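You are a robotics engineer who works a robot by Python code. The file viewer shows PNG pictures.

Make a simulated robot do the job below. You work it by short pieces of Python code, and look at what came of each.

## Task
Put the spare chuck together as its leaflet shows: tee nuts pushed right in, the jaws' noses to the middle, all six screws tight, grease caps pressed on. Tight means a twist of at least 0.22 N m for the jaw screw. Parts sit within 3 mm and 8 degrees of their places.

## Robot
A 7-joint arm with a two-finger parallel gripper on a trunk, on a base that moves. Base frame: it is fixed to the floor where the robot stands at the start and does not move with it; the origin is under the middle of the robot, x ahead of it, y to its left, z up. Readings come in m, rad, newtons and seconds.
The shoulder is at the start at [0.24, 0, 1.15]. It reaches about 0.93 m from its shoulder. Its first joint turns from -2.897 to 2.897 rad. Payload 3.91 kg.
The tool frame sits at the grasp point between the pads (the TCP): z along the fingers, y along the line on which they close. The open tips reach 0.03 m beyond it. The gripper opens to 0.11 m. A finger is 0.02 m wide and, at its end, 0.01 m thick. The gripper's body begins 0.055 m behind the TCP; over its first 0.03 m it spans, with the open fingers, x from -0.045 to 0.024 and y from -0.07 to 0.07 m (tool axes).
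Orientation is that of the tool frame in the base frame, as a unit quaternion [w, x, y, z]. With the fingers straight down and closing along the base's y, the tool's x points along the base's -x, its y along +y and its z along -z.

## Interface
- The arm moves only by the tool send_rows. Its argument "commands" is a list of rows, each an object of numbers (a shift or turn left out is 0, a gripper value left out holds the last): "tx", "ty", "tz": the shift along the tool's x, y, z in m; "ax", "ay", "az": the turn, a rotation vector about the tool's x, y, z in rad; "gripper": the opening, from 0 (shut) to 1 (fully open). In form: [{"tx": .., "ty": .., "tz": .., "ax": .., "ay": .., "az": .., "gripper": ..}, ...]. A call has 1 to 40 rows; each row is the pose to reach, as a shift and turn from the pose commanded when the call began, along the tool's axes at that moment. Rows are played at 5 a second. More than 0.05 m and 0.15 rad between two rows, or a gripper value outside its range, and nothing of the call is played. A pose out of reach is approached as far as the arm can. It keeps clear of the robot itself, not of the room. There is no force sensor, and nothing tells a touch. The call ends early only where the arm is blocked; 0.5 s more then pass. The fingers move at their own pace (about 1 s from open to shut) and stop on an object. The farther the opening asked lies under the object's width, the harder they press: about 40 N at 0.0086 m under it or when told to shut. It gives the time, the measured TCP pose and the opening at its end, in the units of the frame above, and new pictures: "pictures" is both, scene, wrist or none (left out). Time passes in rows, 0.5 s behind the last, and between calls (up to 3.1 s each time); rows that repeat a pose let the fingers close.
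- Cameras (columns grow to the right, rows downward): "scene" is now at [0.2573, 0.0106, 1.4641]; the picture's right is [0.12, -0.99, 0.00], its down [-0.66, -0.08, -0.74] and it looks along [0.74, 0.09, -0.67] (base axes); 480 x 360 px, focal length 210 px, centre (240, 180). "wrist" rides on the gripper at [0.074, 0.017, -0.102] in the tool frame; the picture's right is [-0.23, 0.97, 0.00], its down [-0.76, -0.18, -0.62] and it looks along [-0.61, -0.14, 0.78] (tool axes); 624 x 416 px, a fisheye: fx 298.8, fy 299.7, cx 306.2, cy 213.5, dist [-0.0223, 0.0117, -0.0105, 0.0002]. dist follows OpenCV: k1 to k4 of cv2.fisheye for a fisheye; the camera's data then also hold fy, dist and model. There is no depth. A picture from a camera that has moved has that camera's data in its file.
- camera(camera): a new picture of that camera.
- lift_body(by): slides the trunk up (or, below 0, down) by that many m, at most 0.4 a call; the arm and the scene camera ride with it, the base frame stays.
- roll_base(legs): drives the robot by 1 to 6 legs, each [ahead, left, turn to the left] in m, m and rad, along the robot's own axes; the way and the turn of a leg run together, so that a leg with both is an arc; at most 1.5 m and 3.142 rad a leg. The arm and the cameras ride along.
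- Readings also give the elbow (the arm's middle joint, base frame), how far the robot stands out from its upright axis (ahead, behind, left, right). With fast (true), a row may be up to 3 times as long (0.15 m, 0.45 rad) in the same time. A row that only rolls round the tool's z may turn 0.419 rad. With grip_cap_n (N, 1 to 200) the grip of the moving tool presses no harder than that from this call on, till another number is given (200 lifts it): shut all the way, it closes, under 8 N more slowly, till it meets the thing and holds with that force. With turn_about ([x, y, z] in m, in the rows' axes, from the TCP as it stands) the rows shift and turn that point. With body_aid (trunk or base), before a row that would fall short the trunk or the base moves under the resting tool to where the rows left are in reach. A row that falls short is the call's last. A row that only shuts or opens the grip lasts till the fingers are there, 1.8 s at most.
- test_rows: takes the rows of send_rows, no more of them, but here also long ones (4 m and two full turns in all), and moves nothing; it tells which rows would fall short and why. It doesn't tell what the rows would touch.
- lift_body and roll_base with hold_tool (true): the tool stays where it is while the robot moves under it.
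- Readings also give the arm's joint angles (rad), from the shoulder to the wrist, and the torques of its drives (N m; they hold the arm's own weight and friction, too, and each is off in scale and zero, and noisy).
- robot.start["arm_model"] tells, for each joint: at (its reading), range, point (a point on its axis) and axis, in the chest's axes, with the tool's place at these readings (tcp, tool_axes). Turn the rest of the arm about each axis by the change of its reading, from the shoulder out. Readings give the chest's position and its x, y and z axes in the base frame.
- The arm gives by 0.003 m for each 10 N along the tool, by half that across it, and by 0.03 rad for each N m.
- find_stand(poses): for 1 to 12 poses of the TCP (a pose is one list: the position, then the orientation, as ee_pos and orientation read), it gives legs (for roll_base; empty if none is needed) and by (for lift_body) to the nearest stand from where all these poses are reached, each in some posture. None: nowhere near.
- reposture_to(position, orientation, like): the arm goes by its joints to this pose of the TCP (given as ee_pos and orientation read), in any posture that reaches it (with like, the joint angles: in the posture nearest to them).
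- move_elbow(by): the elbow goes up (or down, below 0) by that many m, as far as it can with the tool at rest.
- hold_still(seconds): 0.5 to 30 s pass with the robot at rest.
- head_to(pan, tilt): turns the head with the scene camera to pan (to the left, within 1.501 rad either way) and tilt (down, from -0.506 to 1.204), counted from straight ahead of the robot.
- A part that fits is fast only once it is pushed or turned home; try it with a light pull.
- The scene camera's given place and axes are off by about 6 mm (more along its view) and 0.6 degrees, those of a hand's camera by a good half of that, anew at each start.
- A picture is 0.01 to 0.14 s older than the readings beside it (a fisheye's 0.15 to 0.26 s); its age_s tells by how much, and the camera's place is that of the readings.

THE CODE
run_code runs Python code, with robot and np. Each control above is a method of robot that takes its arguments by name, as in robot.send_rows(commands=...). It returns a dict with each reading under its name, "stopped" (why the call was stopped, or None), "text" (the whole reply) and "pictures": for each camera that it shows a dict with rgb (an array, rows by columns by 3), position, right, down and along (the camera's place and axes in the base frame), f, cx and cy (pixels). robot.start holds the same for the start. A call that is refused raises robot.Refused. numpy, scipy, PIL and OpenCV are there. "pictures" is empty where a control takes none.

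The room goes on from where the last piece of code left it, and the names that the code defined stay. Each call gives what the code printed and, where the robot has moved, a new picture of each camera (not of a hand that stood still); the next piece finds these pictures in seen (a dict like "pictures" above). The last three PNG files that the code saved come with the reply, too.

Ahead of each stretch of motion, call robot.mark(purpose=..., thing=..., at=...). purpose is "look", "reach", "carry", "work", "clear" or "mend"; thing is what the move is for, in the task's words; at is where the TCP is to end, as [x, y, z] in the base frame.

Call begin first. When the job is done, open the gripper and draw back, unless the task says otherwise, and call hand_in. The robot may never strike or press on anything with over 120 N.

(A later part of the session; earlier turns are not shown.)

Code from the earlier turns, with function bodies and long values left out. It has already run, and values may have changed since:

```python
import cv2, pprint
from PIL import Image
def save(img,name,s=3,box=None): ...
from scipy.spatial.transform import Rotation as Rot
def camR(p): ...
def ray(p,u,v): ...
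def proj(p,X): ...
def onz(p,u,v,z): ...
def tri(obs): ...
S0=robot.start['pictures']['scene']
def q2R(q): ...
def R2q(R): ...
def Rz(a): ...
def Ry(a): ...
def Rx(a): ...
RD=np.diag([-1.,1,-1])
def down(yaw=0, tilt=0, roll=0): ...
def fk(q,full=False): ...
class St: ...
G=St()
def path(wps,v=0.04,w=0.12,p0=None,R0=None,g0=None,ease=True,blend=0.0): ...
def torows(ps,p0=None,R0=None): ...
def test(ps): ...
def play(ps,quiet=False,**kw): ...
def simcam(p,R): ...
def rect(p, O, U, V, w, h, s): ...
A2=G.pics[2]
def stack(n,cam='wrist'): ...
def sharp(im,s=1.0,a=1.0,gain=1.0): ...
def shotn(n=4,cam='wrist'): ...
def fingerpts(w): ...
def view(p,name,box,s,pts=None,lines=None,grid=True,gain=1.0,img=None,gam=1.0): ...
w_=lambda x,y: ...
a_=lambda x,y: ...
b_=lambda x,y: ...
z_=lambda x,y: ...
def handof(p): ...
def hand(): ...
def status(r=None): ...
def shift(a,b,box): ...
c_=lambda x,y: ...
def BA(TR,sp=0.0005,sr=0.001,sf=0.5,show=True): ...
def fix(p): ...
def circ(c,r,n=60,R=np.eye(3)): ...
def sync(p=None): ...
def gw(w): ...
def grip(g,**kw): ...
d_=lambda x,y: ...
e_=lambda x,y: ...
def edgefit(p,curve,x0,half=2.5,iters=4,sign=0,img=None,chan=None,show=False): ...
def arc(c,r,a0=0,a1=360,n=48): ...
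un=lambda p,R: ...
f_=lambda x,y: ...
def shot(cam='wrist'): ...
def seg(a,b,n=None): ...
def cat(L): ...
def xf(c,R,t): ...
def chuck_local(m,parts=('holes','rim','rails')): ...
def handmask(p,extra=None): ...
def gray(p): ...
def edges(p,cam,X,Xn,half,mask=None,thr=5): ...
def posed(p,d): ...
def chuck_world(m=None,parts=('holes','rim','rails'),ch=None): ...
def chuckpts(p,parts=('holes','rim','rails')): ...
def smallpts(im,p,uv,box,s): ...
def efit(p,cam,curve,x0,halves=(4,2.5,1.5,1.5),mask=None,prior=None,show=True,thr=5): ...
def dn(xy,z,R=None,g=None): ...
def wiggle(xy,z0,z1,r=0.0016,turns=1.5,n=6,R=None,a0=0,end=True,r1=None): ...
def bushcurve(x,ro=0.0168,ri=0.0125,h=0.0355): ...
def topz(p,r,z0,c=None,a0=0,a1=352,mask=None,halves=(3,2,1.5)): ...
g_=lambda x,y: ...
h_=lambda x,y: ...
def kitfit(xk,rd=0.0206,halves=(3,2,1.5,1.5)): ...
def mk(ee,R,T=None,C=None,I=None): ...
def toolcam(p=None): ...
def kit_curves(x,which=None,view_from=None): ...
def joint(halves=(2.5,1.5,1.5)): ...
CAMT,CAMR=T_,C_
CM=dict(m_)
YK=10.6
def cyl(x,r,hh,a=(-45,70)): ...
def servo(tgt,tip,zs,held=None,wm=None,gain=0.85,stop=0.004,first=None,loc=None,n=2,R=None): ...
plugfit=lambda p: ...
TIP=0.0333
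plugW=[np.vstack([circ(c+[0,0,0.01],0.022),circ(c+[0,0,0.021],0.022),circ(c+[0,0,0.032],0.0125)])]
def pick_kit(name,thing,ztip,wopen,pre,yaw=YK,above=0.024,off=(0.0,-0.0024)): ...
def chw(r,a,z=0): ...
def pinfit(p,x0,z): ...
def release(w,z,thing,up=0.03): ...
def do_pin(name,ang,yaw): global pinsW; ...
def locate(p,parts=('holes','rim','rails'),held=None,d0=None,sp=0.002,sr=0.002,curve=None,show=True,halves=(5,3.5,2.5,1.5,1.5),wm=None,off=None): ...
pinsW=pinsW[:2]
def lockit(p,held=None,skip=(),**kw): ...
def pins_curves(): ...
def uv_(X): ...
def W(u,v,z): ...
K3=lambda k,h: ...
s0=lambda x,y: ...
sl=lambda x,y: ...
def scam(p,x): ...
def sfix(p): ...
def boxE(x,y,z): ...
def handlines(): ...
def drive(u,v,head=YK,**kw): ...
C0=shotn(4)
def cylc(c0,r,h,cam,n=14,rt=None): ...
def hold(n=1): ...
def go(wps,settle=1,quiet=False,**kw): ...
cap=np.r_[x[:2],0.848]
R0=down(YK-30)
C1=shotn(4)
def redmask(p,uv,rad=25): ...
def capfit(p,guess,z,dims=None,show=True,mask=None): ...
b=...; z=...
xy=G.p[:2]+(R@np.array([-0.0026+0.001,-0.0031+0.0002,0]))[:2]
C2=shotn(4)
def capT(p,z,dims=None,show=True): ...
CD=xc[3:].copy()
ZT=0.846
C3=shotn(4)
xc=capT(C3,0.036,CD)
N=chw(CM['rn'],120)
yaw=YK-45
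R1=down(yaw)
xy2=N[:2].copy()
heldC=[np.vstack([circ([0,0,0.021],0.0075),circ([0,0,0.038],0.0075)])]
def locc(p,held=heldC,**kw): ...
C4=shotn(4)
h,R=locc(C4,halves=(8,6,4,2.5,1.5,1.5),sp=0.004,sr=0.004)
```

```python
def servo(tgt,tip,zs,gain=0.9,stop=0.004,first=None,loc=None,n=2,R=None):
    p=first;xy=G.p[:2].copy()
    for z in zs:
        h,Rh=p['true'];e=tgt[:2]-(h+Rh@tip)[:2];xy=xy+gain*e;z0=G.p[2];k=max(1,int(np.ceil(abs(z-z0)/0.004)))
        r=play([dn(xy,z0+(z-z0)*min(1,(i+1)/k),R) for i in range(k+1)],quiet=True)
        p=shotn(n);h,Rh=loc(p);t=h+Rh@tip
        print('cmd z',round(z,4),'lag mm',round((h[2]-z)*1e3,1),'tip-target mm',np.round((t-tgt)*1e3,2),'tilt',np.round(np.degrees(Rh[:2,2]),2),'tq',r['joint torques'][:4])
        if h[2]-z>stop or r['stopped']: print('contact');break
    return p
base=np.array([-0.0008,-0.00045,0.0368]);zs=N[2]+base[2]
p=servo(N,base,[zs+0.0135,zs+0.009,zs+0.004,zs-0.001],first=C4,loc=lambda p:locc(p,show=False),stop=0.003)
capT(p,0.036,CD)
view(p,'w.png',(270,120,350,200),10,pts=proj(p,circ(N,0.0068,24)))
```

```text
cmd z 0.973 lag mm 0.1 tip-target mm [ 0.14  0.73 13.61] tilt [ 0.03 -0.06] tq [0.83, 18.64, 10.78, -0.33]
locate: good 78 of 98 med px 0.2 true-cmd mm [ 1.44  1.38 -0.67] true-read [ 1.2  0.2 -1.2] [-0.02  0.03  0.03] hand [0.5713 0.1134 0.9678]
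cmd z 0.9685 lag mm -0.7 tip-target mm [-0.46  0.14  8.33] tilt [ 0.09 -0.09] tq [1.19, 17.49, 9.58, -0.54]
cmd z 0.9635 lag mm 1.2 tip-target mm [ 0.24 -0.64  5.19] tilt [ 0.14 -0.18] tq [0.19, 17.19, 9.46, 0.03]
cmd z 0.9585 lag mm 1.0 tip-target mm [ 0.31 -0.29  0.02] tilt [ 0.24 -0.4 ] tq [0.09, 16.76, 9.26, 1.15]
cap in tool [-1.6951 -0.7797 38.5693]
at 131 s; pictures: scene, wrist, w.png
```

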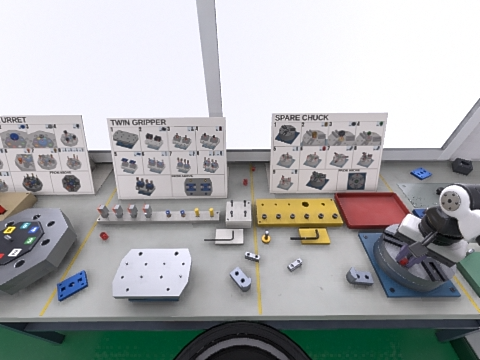

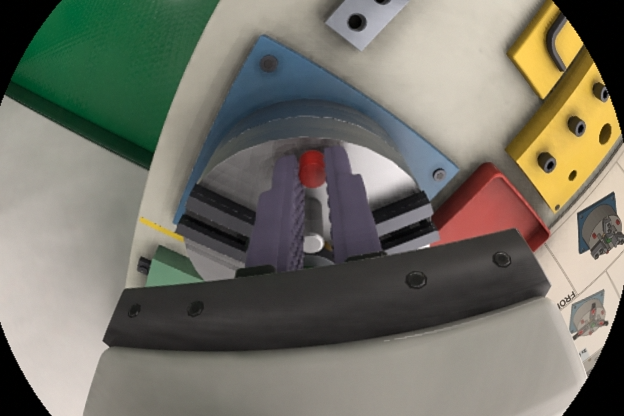

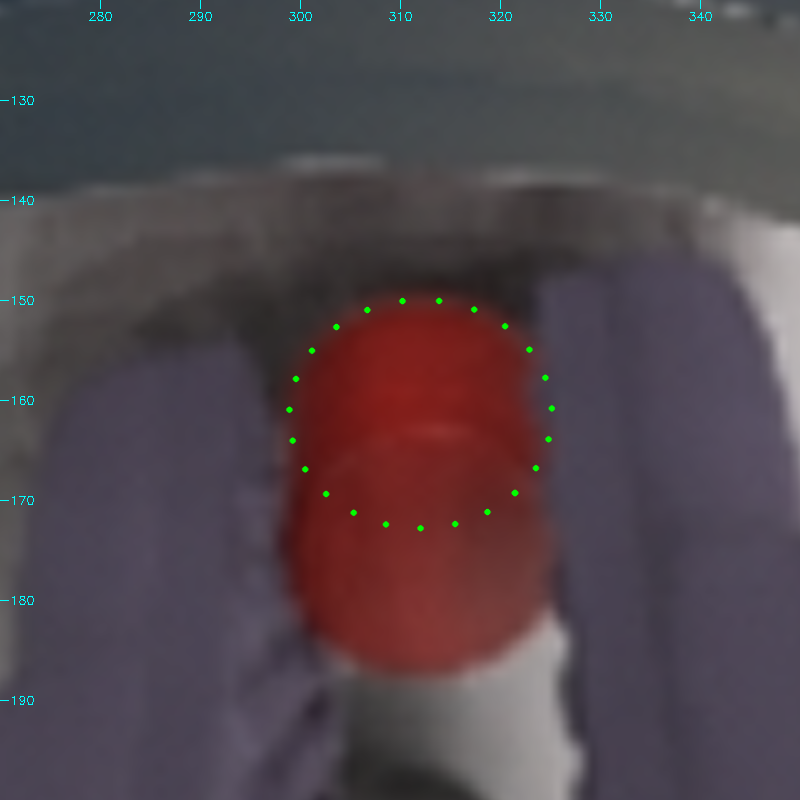

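```python
robot.mark(purpose='work',thing='grease cap',at=[*N[:2],zs]);xy=G.p[:2].copy()
play([dn(xy,zs-0.005),dn(xy,zs-0.009),dn(xy,zs-0.009)])
p=shotn(3);h,R=locc(p);print('base-nipple',(h+R@base-N)*1e3);Pa=p
play([dn(xy,zs-0.003),dn(xy,zs+0.001),dn(xy,zs+0.0022),dn(xy,zs+0.0022)])
p=shotn(3);h,R=locc(p);print('base-nipple',(h+R@base-N)*1e3)
Image.fromarray(np.hstack([view(q,None,(280,130,345,200),10,pts=proj(q,circ(N,0.0068,24))) for q in (Pa,p)])).save('w.png')
```

```text
t 132.1 hand [0.5712 0.1125 0.9596] hand-cmd mm [ 1.1 -0.   9.2] read-cmd [ 1.7 -0.3  9.3] rot deg [-0.4 -0.4 -0.1] w 0.0125 stop None
  q [1.908, 1.532, -1.506, 1.819, 1.543, -1.637, 0.691] tq [0.1, 11.24, 2.03, -0.07, 0.41, -0.39, 0.03] chest z 1.151
locate: good 76 of 89 med px 0.21 true-cmd mm [1.91 0.68 7.61] true-read [ 0.8  0.7 -1.6] [-0.02  0.02  0.02] hand [0.572  0.1132 0.9581]
base-nipple [ 0.3916 -0.3247 -1.3828]
t 133.0 hand [0.571  0.1106 0.96  ] hand-cmd mm [ 0.9 -1.9 -1.7] read-cmd [ 2.  -0.5 -1.8] rot deg [-0.29 -0.11 -0.03] w 0.0125 stop None
  q [1.908, 1.534, -1.501, 1.819, 1.548, -1.646, 0.691] tq [0.08, 18.61, 11.81, 0.95, 0.44, -0.3, 0.04] chest z 1.1497
locate: good 76 of 90 med px 0.21 true-cmd mm [ 2.19  0.44 -3.58] true-read [ 1.2  2.3 -1.9] [-0.01  0.01  0.01] hand [0.5722 0.1129 0.9581]
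base-nipple [ 0.4889 -0.4857 -1.3747]
at 133 s; pictures: scene, wrist, w.png
```

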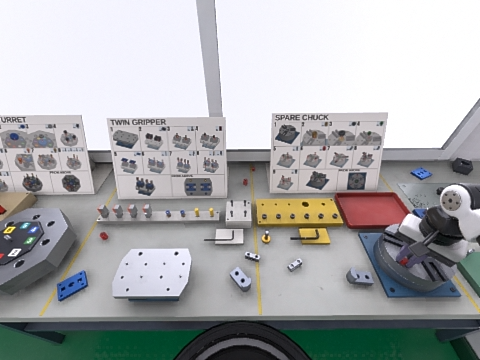

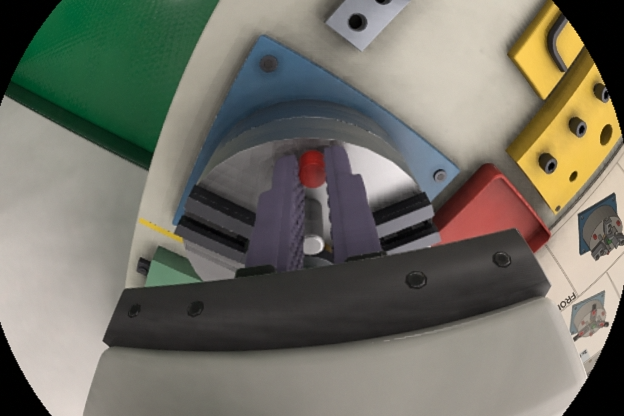

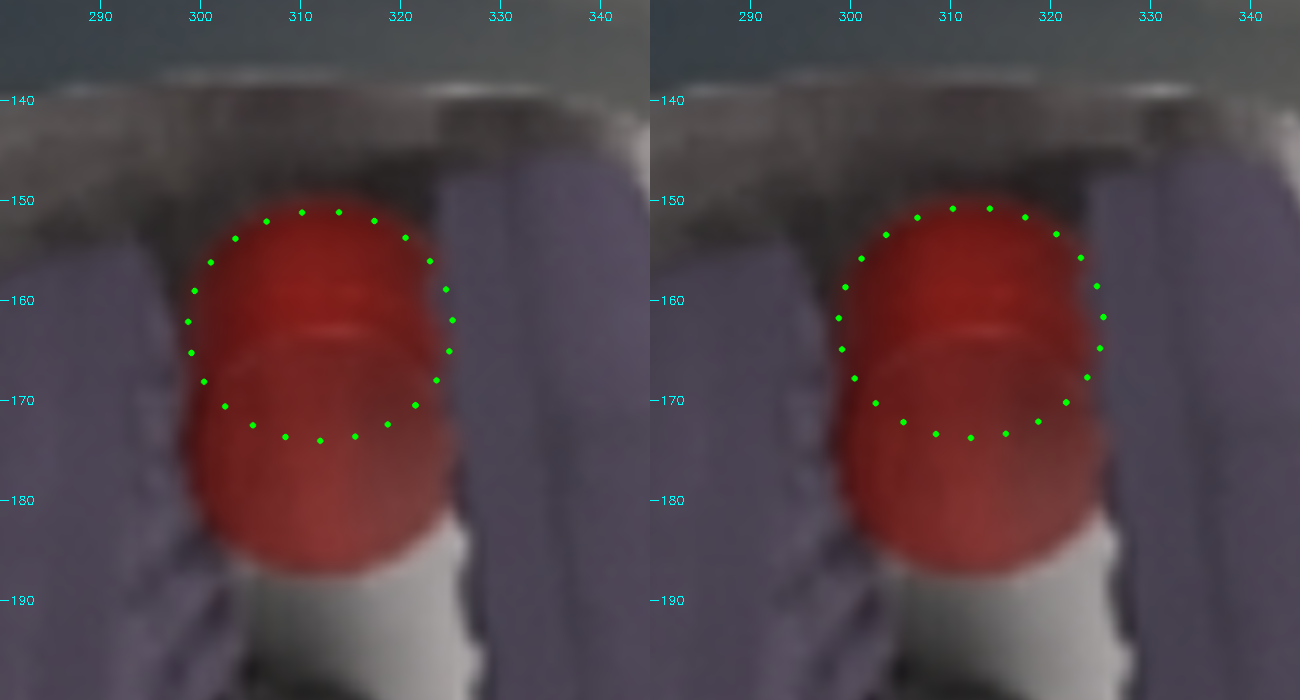

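```python
x=capfit(C0,W(1.05,0.37,0),ZT+0.001);cap3=np.r_[x[:2],ZT];print(uv_(cap3))
sa=lambda x,y:((x+.5)/3.5-.5,80+(y+.5)/3.5-.5)
SB=sfix(shotn(6,'scene'));view(SB,'s.png',(200,105,300,205),10)
def boxP(x,y,z,n=5): return np.array([[a,b,c_] for a in np.linspace(*x,n) for b in np.linspace(*y,n) for c_ in np.linspace(*z,n)])
def sphP(c0,r): 
    d=np.array([[a,b,c_] for a in(-1,0,1) for b in(-1,0,1) for c_ in(-1,0,1) if a or b or c_],float);return np.array(c0)+r*d/np.linalg.norm(d,axis=1)[:,None]
def handP(w=0.026):
    return {'fing':np.vstack([boxP((-.01,.01),(-w/2-.011,w/2+.011),(0.008,0.032),3),boxP((-.01,.01),(-w/2-.02,w/2+.02),(-.055,0.012),3)]),
     'body':boxP((-0.045,0.024),(-0.066,0.066),(-0.1,-0.055)),'flange':np.vstack([circ([0,0,z],0.043,16) for z in(-0.1,-0.14,-0.17)]),'wrist':sphP([0,0,-0.205],0.055),'cam':sphP(CAMT+[0.006,0,-0.008],0.028)}
def clear(P):
    Q=uv_(P);u,v,z=Q.T
    def wedge(u0,v0,v1):
        n=np.array([-0.9,0.435]);df=(u-u0)*n[0]+(z-ZT)*n[1];dv=np.maximum(v0-v,v-v1);dz=z-1.125
        D=np.stack([df,dv,dz]);return np.where((D>0).any(0),np.linalg.norm(np.maximum(D,0),axis=0),D.max(0))
    sp=np.hypot(np.maximum(np.hypot(u-.9634,v-.4092)-.009,0),np.maximum(z-ZT-.03,0))
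    return np.min([wedge(0.908,-0.113,0.314),wedge(0.88,0.484,0.91),1.105-u,sp],0)
def capgrasp(cap,R,zt=0.0035):
    # TCP so that the cap's axis passes the pads a little above their lower corner
    tl=np.arccos(-R[2,2]);pt=np.array([-0.001,0,TIP-0.006]);hgt=zt+0.01*np.sin(tl)+0.006*np.cos(tl)
    return cap+[0,0,hgt]-R@pt
for yaw in (-20,-35,-50,-65,-80):
    for tilt in (0,10,20,30):
        R=down(YK+yaw,tilt);p=capgrasp(cap3,R);print(yaw,tilt,{k:round(float(clear(p+P@R.T).min())*1e3) for k,P in handP().items()},'wrist uv',uv_(p+R@[0,0,-.205]).round(3))
```

```text
efit n 38 / 38 med px 0.1 x [961.59 554.99   6.36  14.05]
[1.0473 0.3686 0.846 ]
-20 0 {'fing': 21, 'body': -22, 'flange': 13, 'wrist': 3, 'cam': 49} wrist uv [1.046 0.369 1.088]
-20 10 {'fing': 22, 'body': -17, 'flange': 20, 'wrist': 19, 'cam': 41} wrist uv [1.008 0.383 1.086]
-20 20 {'fing': 23, 'body': -12, 'flange': 28, 'wrist': 36, 'cam': 35} wrist uv [0.972 0.396 1.077]
-20 30 {'fing': 24, 'body': -6, 'flange': 35, 'wrist': 34, 'cam': 30} wrist uv [0.937 0.409 1.06 ]
-35 0 {'fing': 22, 'body': -25, 'flange': 12, 'wrist': 1, 'cam': 31} wrist uv [1.046 0.369 1.088]
-35 10 {'fing': 24, 'body': -16, 'flange': 25, 'wrist': 25, 'cam': 18} wrist uv [1.013 0.392 1.086]
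-35 20 {'fing': 26, 'body': -7, 'flange': 34, 'wrist': 19, 'cam': 8} wrist uv [0.981 0.415 1.077]
-35 30 {'fing': 28, 'body': 2, 'flange': 18, 'wrist': 3, 'cam': 0} wrist uv [0.951 0.436 1.06 ]
-50 0 {'fing': 27, 'body': -21, 'flange': 13, 'wrist': 1, 'cam': 17} wrist uv [1.047 0.369 1.088]
-50 10 {'fing': 28, 'body': -11, 'flange': 30, 'wrist': 29, 'cam': 1} wrist uv [1.021 0.4   1.086]
-50 20 {'fing': 30, 'body': -1, 'flange': 22, 'wrist': 1, 'cam': -13} wrist uv [0.996 0.43  1.077]
-50 30 {'fing': 31, 'body': 8, 'flange': 0, 'wrist': -10, 'cam': -25} wrist uv [0.972 0.458 1.06 ]
-65 0 {'fing': 24, 'body': -21, 'flange': 13, 'wrist': 4, 'cam': 11} wrist uv [1.047 0.37  1.088]
-65 10 {'fing': 25, 'body': -14, 'flange': 25, 'wrist': 24, 'cam': -9} wrist uv [1.03  0.406 1.086]
-65 20 {'fing': 26, 'body': -8, 'flange': 13, 'wrist': -8, 'cam': -26} wrist uv [1.013 0.441 1.077]
-65 30 {'fing': 28, 'body': -1, 'flange': -13, 'wrist': -38, 'cam': -41} wrist uv [0.998 0.475 1.06 ]
-80 0 {'fing': 24, 'body': -15, 'flange': 13, 'wrist': 1, 'cam': 6} wrist uv [1.047 0.37  1.088]
-80 10 {'fing': 24, 'body': -12, 'flange': 19, 'wrist': 11, 'cam': -15} wrist uv [1.04  0.409 1.086]
-80 20 {'fing': 25, 'body': -10, 'flange': 8, 'wrist': -15, 'cam': -33} wrist uv [1.033 0.448 1.077]
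-80 30 {'fing': 25, 'body': -7, 'flange': -19, 'wrist': -48, 'cam': -48} wrist uv [1.027 0.484 1.06 ]
at 133 s; pictures: s.png
```

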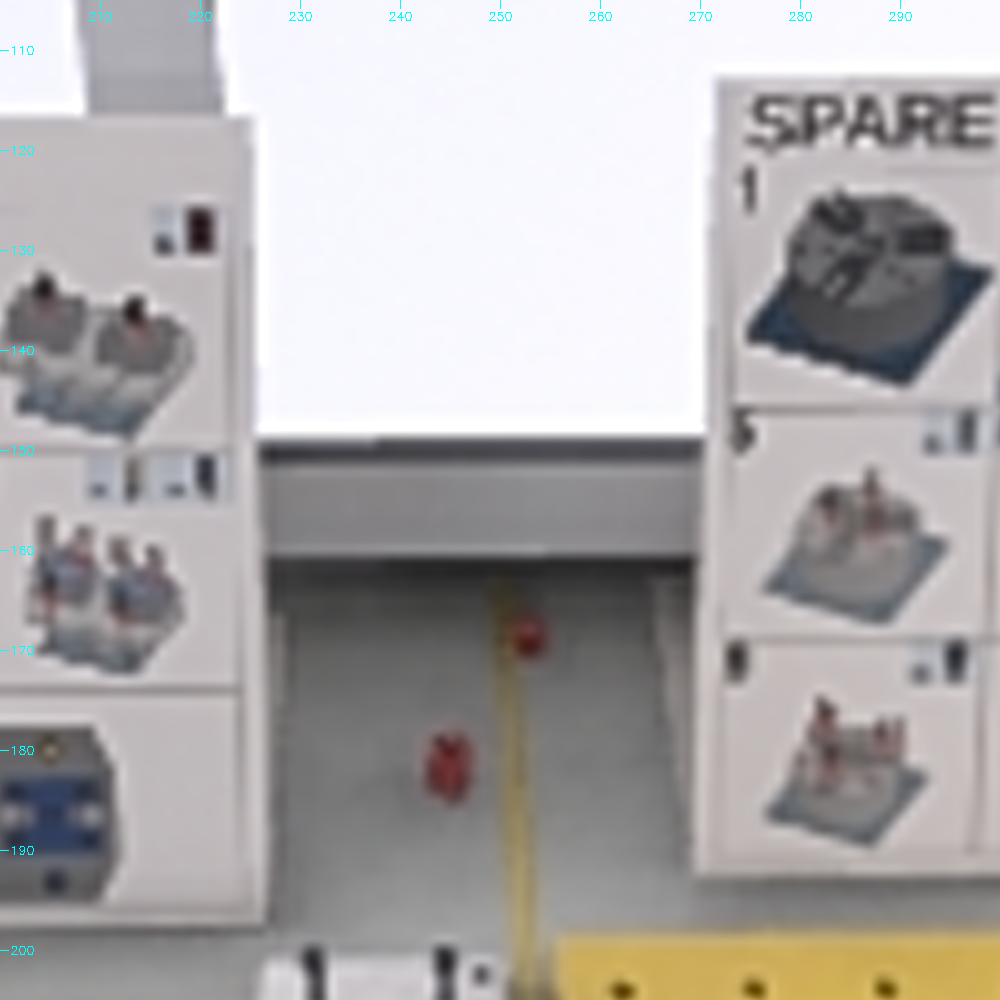

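```python
view(C0,'w.png',(20,160,220,330),7)
view(A2,'w2.png',(470,20,624,260),5)
```

```text
at 133 s; pictures: w.png, w2.png
```

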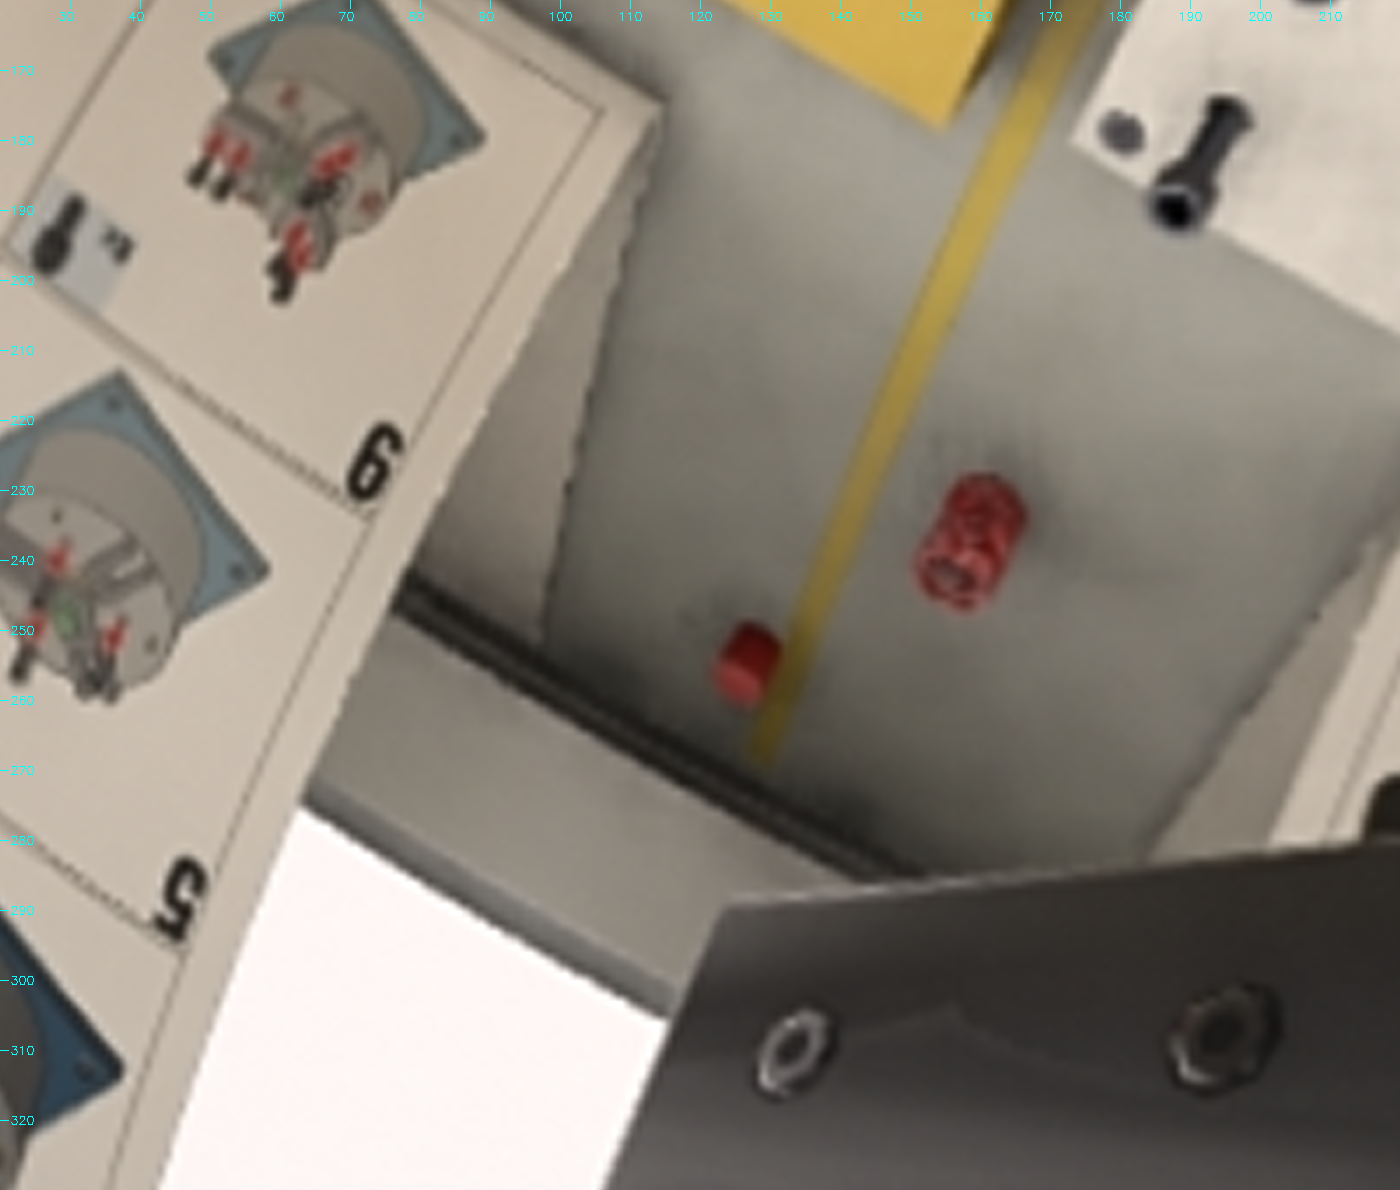

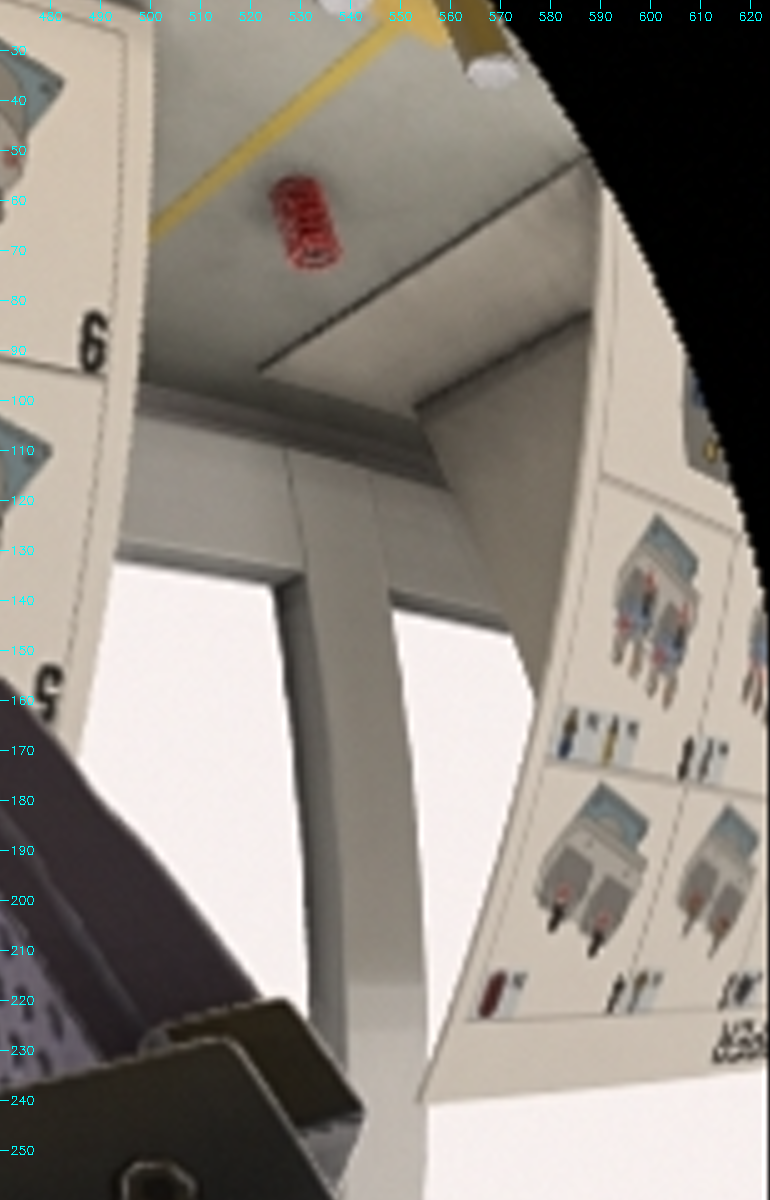

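```python
def tri_uz(obs):
    A=[];b=[]
    for p,u,v in obs:
        o,d=ray(p,u,v);o=uv_(o);d=uv_(d);n=np.array([d[2],-d[0]]);n/=np.linalg.norm(n);A.append(n);b.append(n@o[[0,2]])
    return np.linalg.lstsq(np.array(A),np.array(b),rcond=None)[0]
print('frame low',tri_uz([(SB,250,160.6),(C0,112.9,267.4)]),'frame top',tri_uz([(SB,250,151),(C0,91.4,287.1)]),'glass',tri_uz([(SB,250,148.6),(C0,89,290.5)]))
print('BL',uv_(onz(C0,114.8,174.5,ZT+.002)),uv_(onz(SB,269.5,192.7,ZT+.002)),'BR2',uv_(onz(SB,226.5,197.3,ZT+.002)))
TL=uv_(tri([(SB,271.7,112.8),(S0,*s0(412,343))])[0]);TR2=uv_(tri([(SB,225,116.6),(A2,470+420/5,20+1102/5)])[0]);print('TL',TL,'TR2',TR2)
print('spring',uv_(onz(C0,160.5,233.5,ZT)),uv_(tri([(C0,156,242),(A2,533,70.5)])[0]))
def sheet(Q,b,t,v0,v1):
    d=np.array([t[0]-b[0],t[1]-b[1]]);L=np.linalg.norm(d);d/=L;q=Q[:,[0,2]]-b;s_=np.clip(q@d,0,L);dn_=np.linalg.norm(q-s_[:,None]*d,axis=1)
    return np.hypot(dn_,np.maximum(np.maximum(v0-Q[:,1],Q[:,1]-v1),0))
def clear(P):
    Q=uv_(P);u,v,z=Q.T
    sp=np.hypot(np.maximum(np.hypot(u-.9605,v-.405)-.010,0),np.maximum(z-ZT-.03,0))
    return np.min([sheet(Q,np.array([0.909,ZT]),TL[[0,2]],-0.114,0.313),sheet(Q,np.array([0.885,ZT]),TR2[[0,2]],0.479,0.91),1.105-u,sp],0)
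def handP(w=0.026):
    return {'fing':np.vstack([boxP((-.01,.01),(-w/2-.011,w/2+.011),(0.008,0.032),5),boxP((-.01,.01),(-w/2-.02,w/2+.02),(-.055,0.012),7)]),
     'body':boxP((-0.045,0.024),(-0.066,0.066),(-0.1,-0.055),12),'flange':np.vstack([circ([0,0,z],0.043,24) for z in np.linspace(-0.1,-0.17,8)]),
     'wrist':np.vstack([circ([0,0,-.205+.055*np.sin(a)],.055*np.cos(a),24) for a in np.linspace(-1.5,1.5,13)]),'cam':sphP(CAMT+[0.006,0,-0.008],0.028)}
for yaw in (0,-15,-30,-45):
    for tilt in (0,5,10,15,20):
        R=down(YK+yaw,tilt);p=capgrasp(cap3,R);print(yaw,tilt,{k:round(float(clear(p+P@R.T).min())*1e3) for k,P in handP().items()},'wrist uv',uv_(p+R@[0,0,-.205]).round(3))
```

```text
frame low [1.1133 0.8502] frame top [1.0996 0.9147] glass [1.1197 0.9136]
BL [0.9049 0.3109 0.848 ] [0.9069 0.3066 0.848 ] BR2 [0.8841 0.4773 0.848 ]
TL [1.0484 0.3073 1.1165] TR2 [1.0236 0.4747 1.1163]
spring [0.9648 0.4061 0.846 ] [0.9601 0.4057 0.8707]
0 0 {'fing': 49, 'body': 14, 'flange': 16, 'wrist': 2, 'cam': 44} wrist uv [1.046 0.369 1.088]
0 5 {'fing': 48, 'body': 21, 'flange': 14, 'wrist': 4, 'cam': 46} wrist uv [1.026 0.369 1.088]
0 10 {'fing': 48, 'body': 21, 'flange': 13, 'wrist': 6, 'cam': 50} wrist uv [1.006 0.369 1.086]
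0 15 {'fing': 48, 'body': 13, 'flange': 13, 'wrist': 14, 'cam': 52} wrist uv [0.986 0.369 1.082]
0 20 {'fing': 48, 'body': 7, 'flange': 13, 'wrist': 23, 'cam': 54} wrist uv [0.967 0.369 1.077]
-15 0 {'fing': 40, 'body': -2, 'flange': 16, 'wrist': 3, 'cam': 52} wrist uv [1.046 0.369 1.088]
-15 5 {'fing': 42, 'body': 5, 'flange': 19, 'wrist': 7, 'cam': 48} wrist uv [1.027 0.374 1.088]
-15 10 {'fing': 42, 'body': 8, 'flange': 22, 'wrist': 16, 'cam': 44} wrist uv [1.007 0.379 1.086]
-15 15 {'fing': 42, 'body': 7, 'flange': 25, 'wrist': 26, 'cam': 41} wrist uv [0.988 0.384 1.082]
-15 20 {'fing': 42, 'body': 6, 'flange': 27, 'wrist': 38, 'cam': 39} wrist uv [0.97  0.389 1.077]
-30 0 {'fing': 33, 'body': -13, 'flange': 16, 'wrist': 3, 'cam': 35} wrist uv [1.046 0.369 1.088]
-30 5 {'fing': 35, 'body': -7, 'flange': 23, 'wrist': 12, 'cam': 28} wrist uv [1.029 0.379 1.088]
-30 10 {'fing': 36, 'body': 0, 'flange': 30, 'wrist': 24, 'cam': 22} wrist uv [1.011 0.389 1.086]
-30 15 {'fing': 37, 'body': 6, 'flange': 35, 'wrist': 26, 'cam': 17} wrist uv [0.994 0.399 1.082]
-30 20 {'fing': 37, 'body': 13, 'flange': 35, 'wrist': 19, 'cam': 12} wrist uv [0.978 0.409 1.077]
-45 0 {'fing': 28, 'body': -20, 'flange': 16, 'wrist': 4, 'cam': 31} wrist uv [1.047 0.369 1.088]
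-45 5 {'fing': 29, 'body': -15, 'flange': 24, 'wrist': 16, 'cam': 23} wrist uv [1.032 0.384 1.088]
-45 10 {'fing': 30, 'body': -9, 'flange': 32, 'wrist': 27, 'cam': 14} wrist uv [1.018 0.398 1.086]
-45 15 {'fing': 31, 'body': -4, 'flange': 36, 'wrist': 13, 'cam': 7} wrist uv [1.004 0.412 1.082]
-45 20 {'fing': 32, 'body': 2, 'flange': 24, 'wrist': 1, 'cam': 4} wrist uv [0.99  0.425 1.077]
at 133 s; pictures: none, as the robot has not moved
```

```python
Rg=down(YK-3,12);pg=capgrasp(cap3,Rg);ug=uv_(pg);print(ug)
def minclear(ps,w=0.026):
    HP=handP(w);return [min((round(float(clear(p+P@R.T).min())*1e3),k) for k,P in HP.items()) for p,R,_ in ps]
way=[((*G.p[:2],1.0),None,None,0.02),(W(0.66,0.16,1.02),down(YK-25,4),gw(0.026)),(W(0.82,0.39,1.01),Rg),(W(0.93,0.393,0.955),Rg),(W(ug[0]-0.003,0.390,0.918),Rg,None,0.025)]
ps=path(way,blend=0.6);print(minclear(ps)[-12:]);test(ps)
ps2=path([(W(ug[0],ug[1]+0.003,0.899),Rg),(pg,Rg)],p0=ps[-1][0],R0=Rg,v=0.005);print(minclear(ps2))
```

```text
[1.0406 0.369  0.8839]
[(183, 'fing'), (166, 'fing'), (148, 'fing'), (118, 'fing'), (87, 'body'), (49, 'body'), (23, 'body'), (14, 'body'), (11, 'body'), (12, 'body'), (13, 'body'), (13, 'body')]
every row is in reach
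[(12, 'body'), (9, 'body'), (6, 'body'), (4, 'body'), (5, 'body'), (7, 'body'), (10, 'body'), (12, 'body'), (13, 'wrist'), (12, 'wrist')]
at 133 s; pictures: scene, wrist
```

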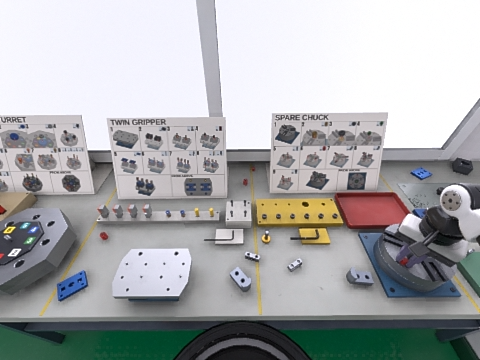

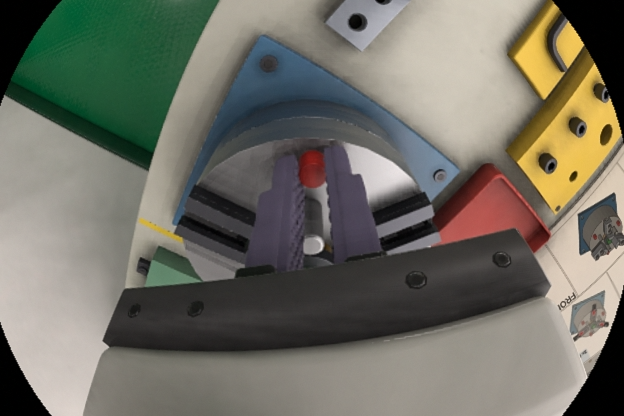

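```python
Rg=down(YK-2,9);pg=capgrasp(cap3,Rg);ug=uv_(pg)
release(0.021,zs-0.001,'grease cap')
capsW=[np.vstack([circ(N,0.0075),circ(N+[0,0,0.014],0.0075)])]
robot.mark(purpose='reach',thing='grease cap',at=pg.tolist())
way=[((*G.p[:2],1.0),None,None,0.02),(W(0.66,0.16,1.02),down(YK-25,4),gw(0.026)),(W(0.82,0.392,1.01),Rg),(W(0.93,0.394,0.955),Rg),(W(ug[0]-0.01,0.393,0.925),Rg,None,0.03),(W(ug[0],0.392,0.905),Rg,None,0.012)]
ps=path(way,blend=0.6);print(minclear(ps)[-9:])
play(ps+[ps[-1]])
C5=shotn(4);S5=sfix(shotn(4,'scene'))
def meanpose(p):
    p['dv']=np.r_[(p['rd'][0]-p['ee'])/2+[0,0,0.0003],Rot.from_matrix(p['rd'][1]@p['R'].T).as_rotvec()*0.7];fix(p);p['true']=posed(p,p['dv']);return p['true']
h,R=meanpose(C5)
x=capfit(C5,cap3,ZT,CD);x2=capfit(C5,cap3,ZT);print(uv_(x),uv_(np.r_[x2[:2],ZT]))
view(C5,'w.png',(0,0,624,300),2.6);view(S5,'s.png',(200,105,300,205),10)
```

```text
[(90, 'body'), (52, 'body'), (22, 'body'), (14, 'body'), (13, 'body'), (15, 'body'), (15, 'body'), (16, 'body'), (18, 'body')]
t 139.4 hand [0.9523 0.5781 0.906 ] hand-cmd mm [0.2 1.1 1. ] read-cmd [-0.   0.8  0.1] rot deg [ 0.28 -0.05  0.11] w 0.0257 stop None
  q [0.417, 1.613, -1.691, 0.756, 1.632, -1.368, 0.37] tq [1.01, 26.36, 7.73, -1.06, -0.35, 0.32, 0.08] chest z 1.1124
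efit n 30 / 38 med px 0.2 x [962.05 551.12 845.48]
efit n 30 / 38 med px 0.18 x [961.43 551.27   6.56  14.2 ]
[1.047  0.3647 0.8455] [1.0464 0.365  0.846 ]
at 139 s; pictures: scene, wrist, w.png, s.png
```

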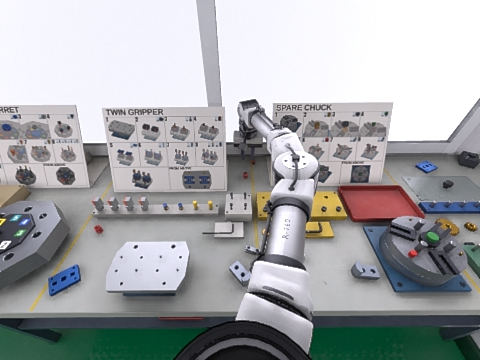

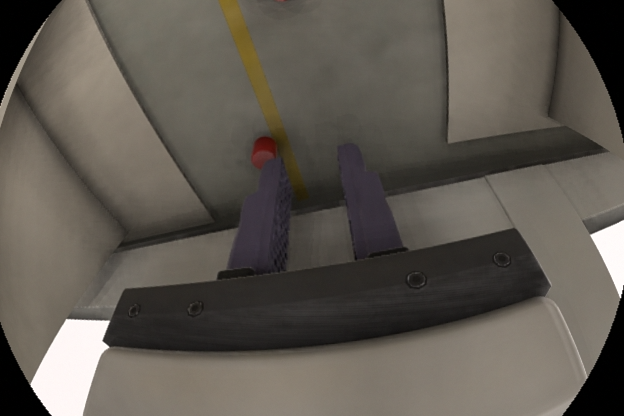

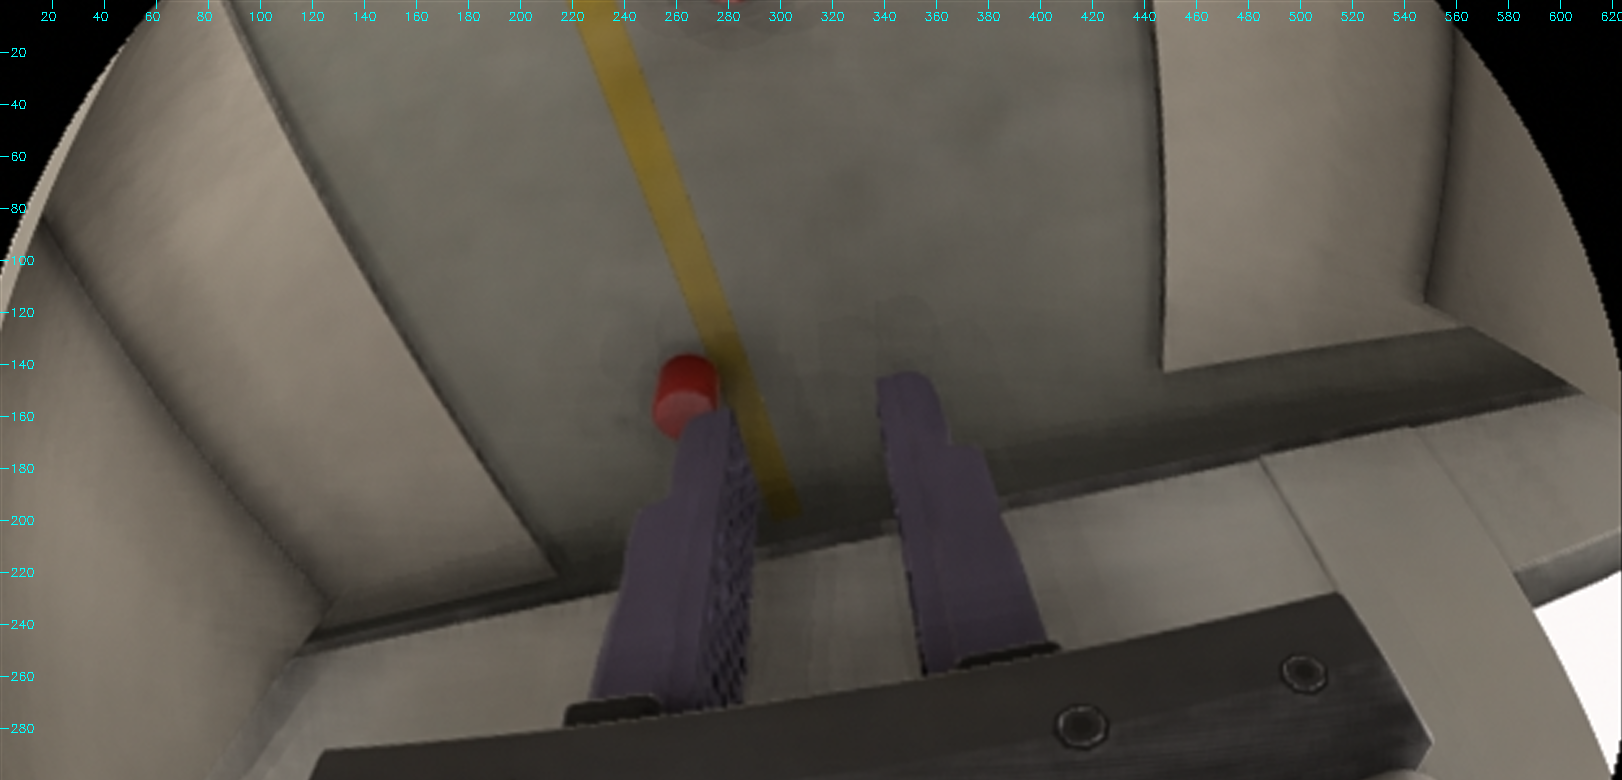

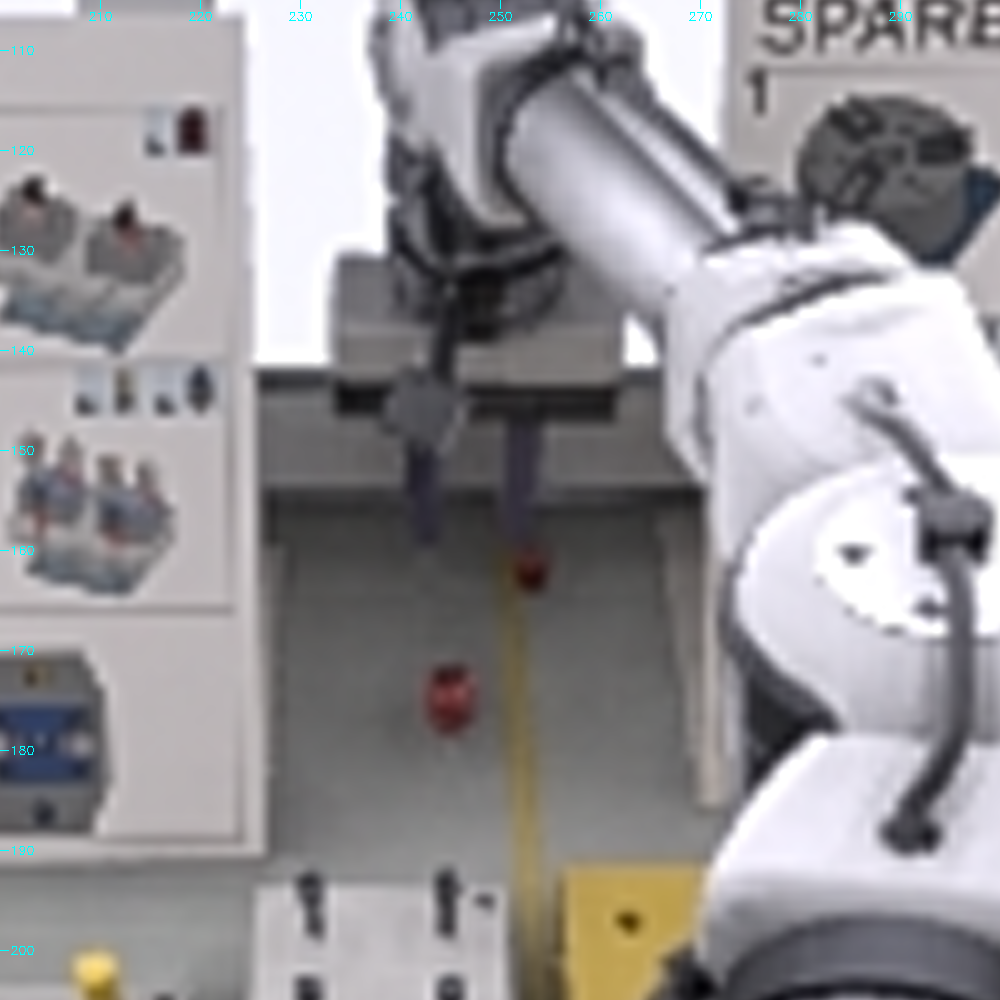

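```python
cap3=np.r_[x2[:2],ZT];pg=capgrasp(cap3,Rg);off=h-G.p
go([(pg-off*[1,1,0]+W(0,-0.0005,0.018),Rg),(pg-off*[1,1,0]+[0,0,0.012],Rg,None,0.006)],v=0.012,ease=False)
C6=shotn(3);h,R=meanpose(C6);x2=capfit(C6,cap3,ZT);cap3=np.r_[x2[:2],ZT];pg=capgrasp(cap3,Rg);e=pg-h;print(e*1e3)
if np.hypot(*e[:2])<0.005:
    go([(G.p+e+[0,0,-0.0005],Rg,gw(0.022))],v=0.006,ease=False,settle=0,quiet=True);grip(0.0)
    C7=shotn(4);h,R=meanpose(C7)
    def capin(p):
        h,R=p['true'];xa=capfit(p,h+R@[0,0,0.035],ZT,CD,show=False);xb=capfit(p,h+R@[0,0,0.035],ZT,show=False)
        a,b=R.T@(xa-h),R.T@(np.r_[xb[:2],ZT]-h);print('by size',a*1e3,'by bench height',b*1e3,'dims',xb[2:]*1e3);return a,b
    a,b=capin(C7);view(C7,'w.png',(270,120,350,200),10)
```

```text
t 140.5 hand [0.9565 0.5516 0.896 ] hand-cmd mm [0.4 1.6 0.2] read-cmd [ 0.8  0.5 -0.2] rot deg [ 0.29 -0.05  0.17] w 0.0257 stop None
  q [0.452, 1.592, -1.679, 0.742, 1.618, -1.361, 0.323] tq [0.7, 27.19, 7.49, -1.19, -0.32, 0.22, 0.06] chest z 1.1124
efit n 38 / 38 med px 0.16 x [959.96 553.13   6.58  13.59]
[ -1.5722   1.5823 -12.3977]
t 142.3 hand [0.9555 0.5518 0.8828] hand-cmd mm [ 0.9  0.2 -0.1] read-cmd [1.4 0.5 0.1] rot deg [ 0.29 -0.03  0.05] w 0.0125 stop None
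  q [0.449, 1.573, -1.681, 0.738, 1.606, -1.347, 0.325] tq [0.6, 26.52, 7.83, -1.07, -0.24, 0.16, 0.05] chest z 1.1124
by size [ 0.1679 -0.4999 37.6352] by bench height [ 0.3492 -0.4507 37.54  ] dims [ 6.6686 13.8699]
at 142 s; pictures: scene, wrist, w.png
```

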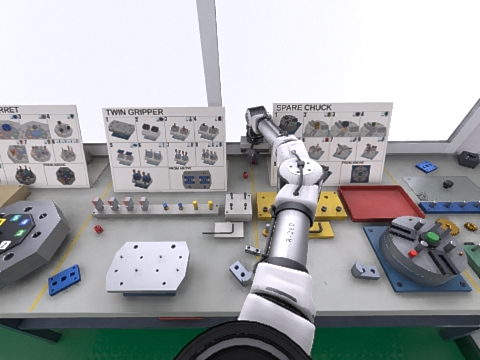

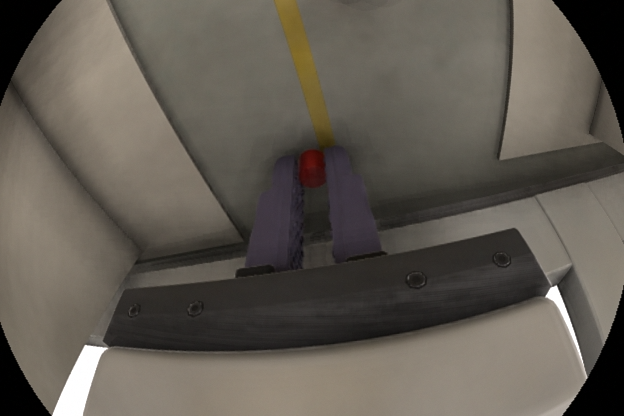

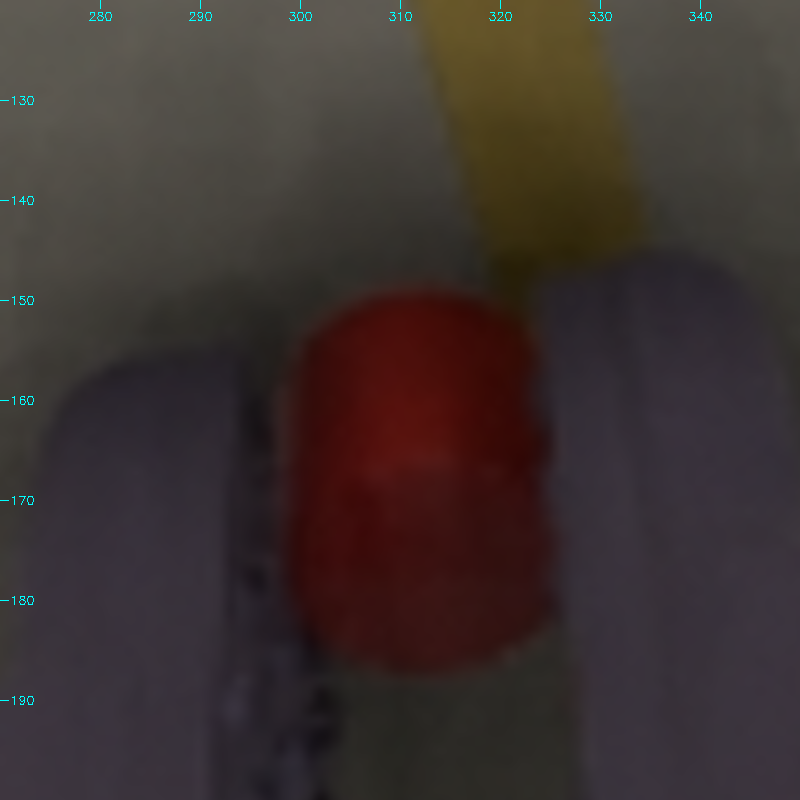

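```python
base=(a+b)/2-[0,0,0.0006];N=chw(CM['rn'],0);R1=down(YK-20,9);pt=N-R1@base;zs=pt[2]
robot.mark(purpose='carry',thing='grease cap',at=pt.tolist())
ug=uv_(G.p)
way=[(W(ug[0],ug[1],0.897),Rg,0,0.012),(W(ug[0],0.390,0.905),Rg,0,0.016),(W(ug[0]-0.01,0.392,0.925),Rg,0,0.025),(W(0.93,0.392,0.955),Rg),(W(0.82,0.385,1.01),Rg),(W(0.72,0.1,1.01),R1),((*pt[:2],1.0),R1,0,0.03),((*pt[:2],zs+0.019),R1,0,0.01)]
ps=path(way,blend=0.5);print(minclear(ps,0.013)[:10]);play(ps+[ps[-1]])
def locc(p,held=heldC,**kw): return locate(p,parts=('rim','rails'),held=held,wm=plugW+pinsW+capsW,**kw)
C8=shotn(4);h,R=locc(C8,sp=0.003,sr=0.003)
print('base-nipple',(h+R@base-N)*1e3)
bw=h+R@base;efit(C8,C8,lambda x:cylc(np.r_[x[:2],bw[2]],*CD,C8['position']),bw[:2],halves=(2,1.5));print(bw)
view(C8,'w.png',(150,0,480,220),5,pts=np.vstack([chuckpts(C8,('rim','rails')),proj(C8,cylc(N,0.00295,0.0083,C8['position'],6)[0])]))
```

```text
[(5, 'wrist'), (12, 'body'), (12, 'body'), (14, 'body'), (13, 'body'), (12, 'body'), (24, 'body'), (53, 'body'), (89, 'body'), (125, 'body')]
t 147.8 hand [0.6838 0.0748 0.979 ] hand-cmd mm [1.3 2.  0.8] read-cmd [ 0.9  1.5 -0.5] rot deg [0.07 0.07 0.18] w 0.0125 stop None
  q [1.677, 1.71, -1.545, 1.463, 1.686, -1.456, 0.136] tq [0.79, 21.78, 10.93, -1.21, -0.32, 0.3, 0.05] chest z 1.1108
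locate: good 146 of 188 med px 0.29 true-cmd mm [1.75 1.76 4.63] true-read [ 0.4 -0.3  3.9] [-0.03  0.05  0.02] hand [0.6842 0.0746 0.9829]
base-nipple [ 1.6849  1.8093 23.6165]
efit n 34 / 38 med px 0.26 x [689.31  73.45]
[0.6895 0.0732 0.9463]
at 148 s; pictures: scene, wrist, w.png
```

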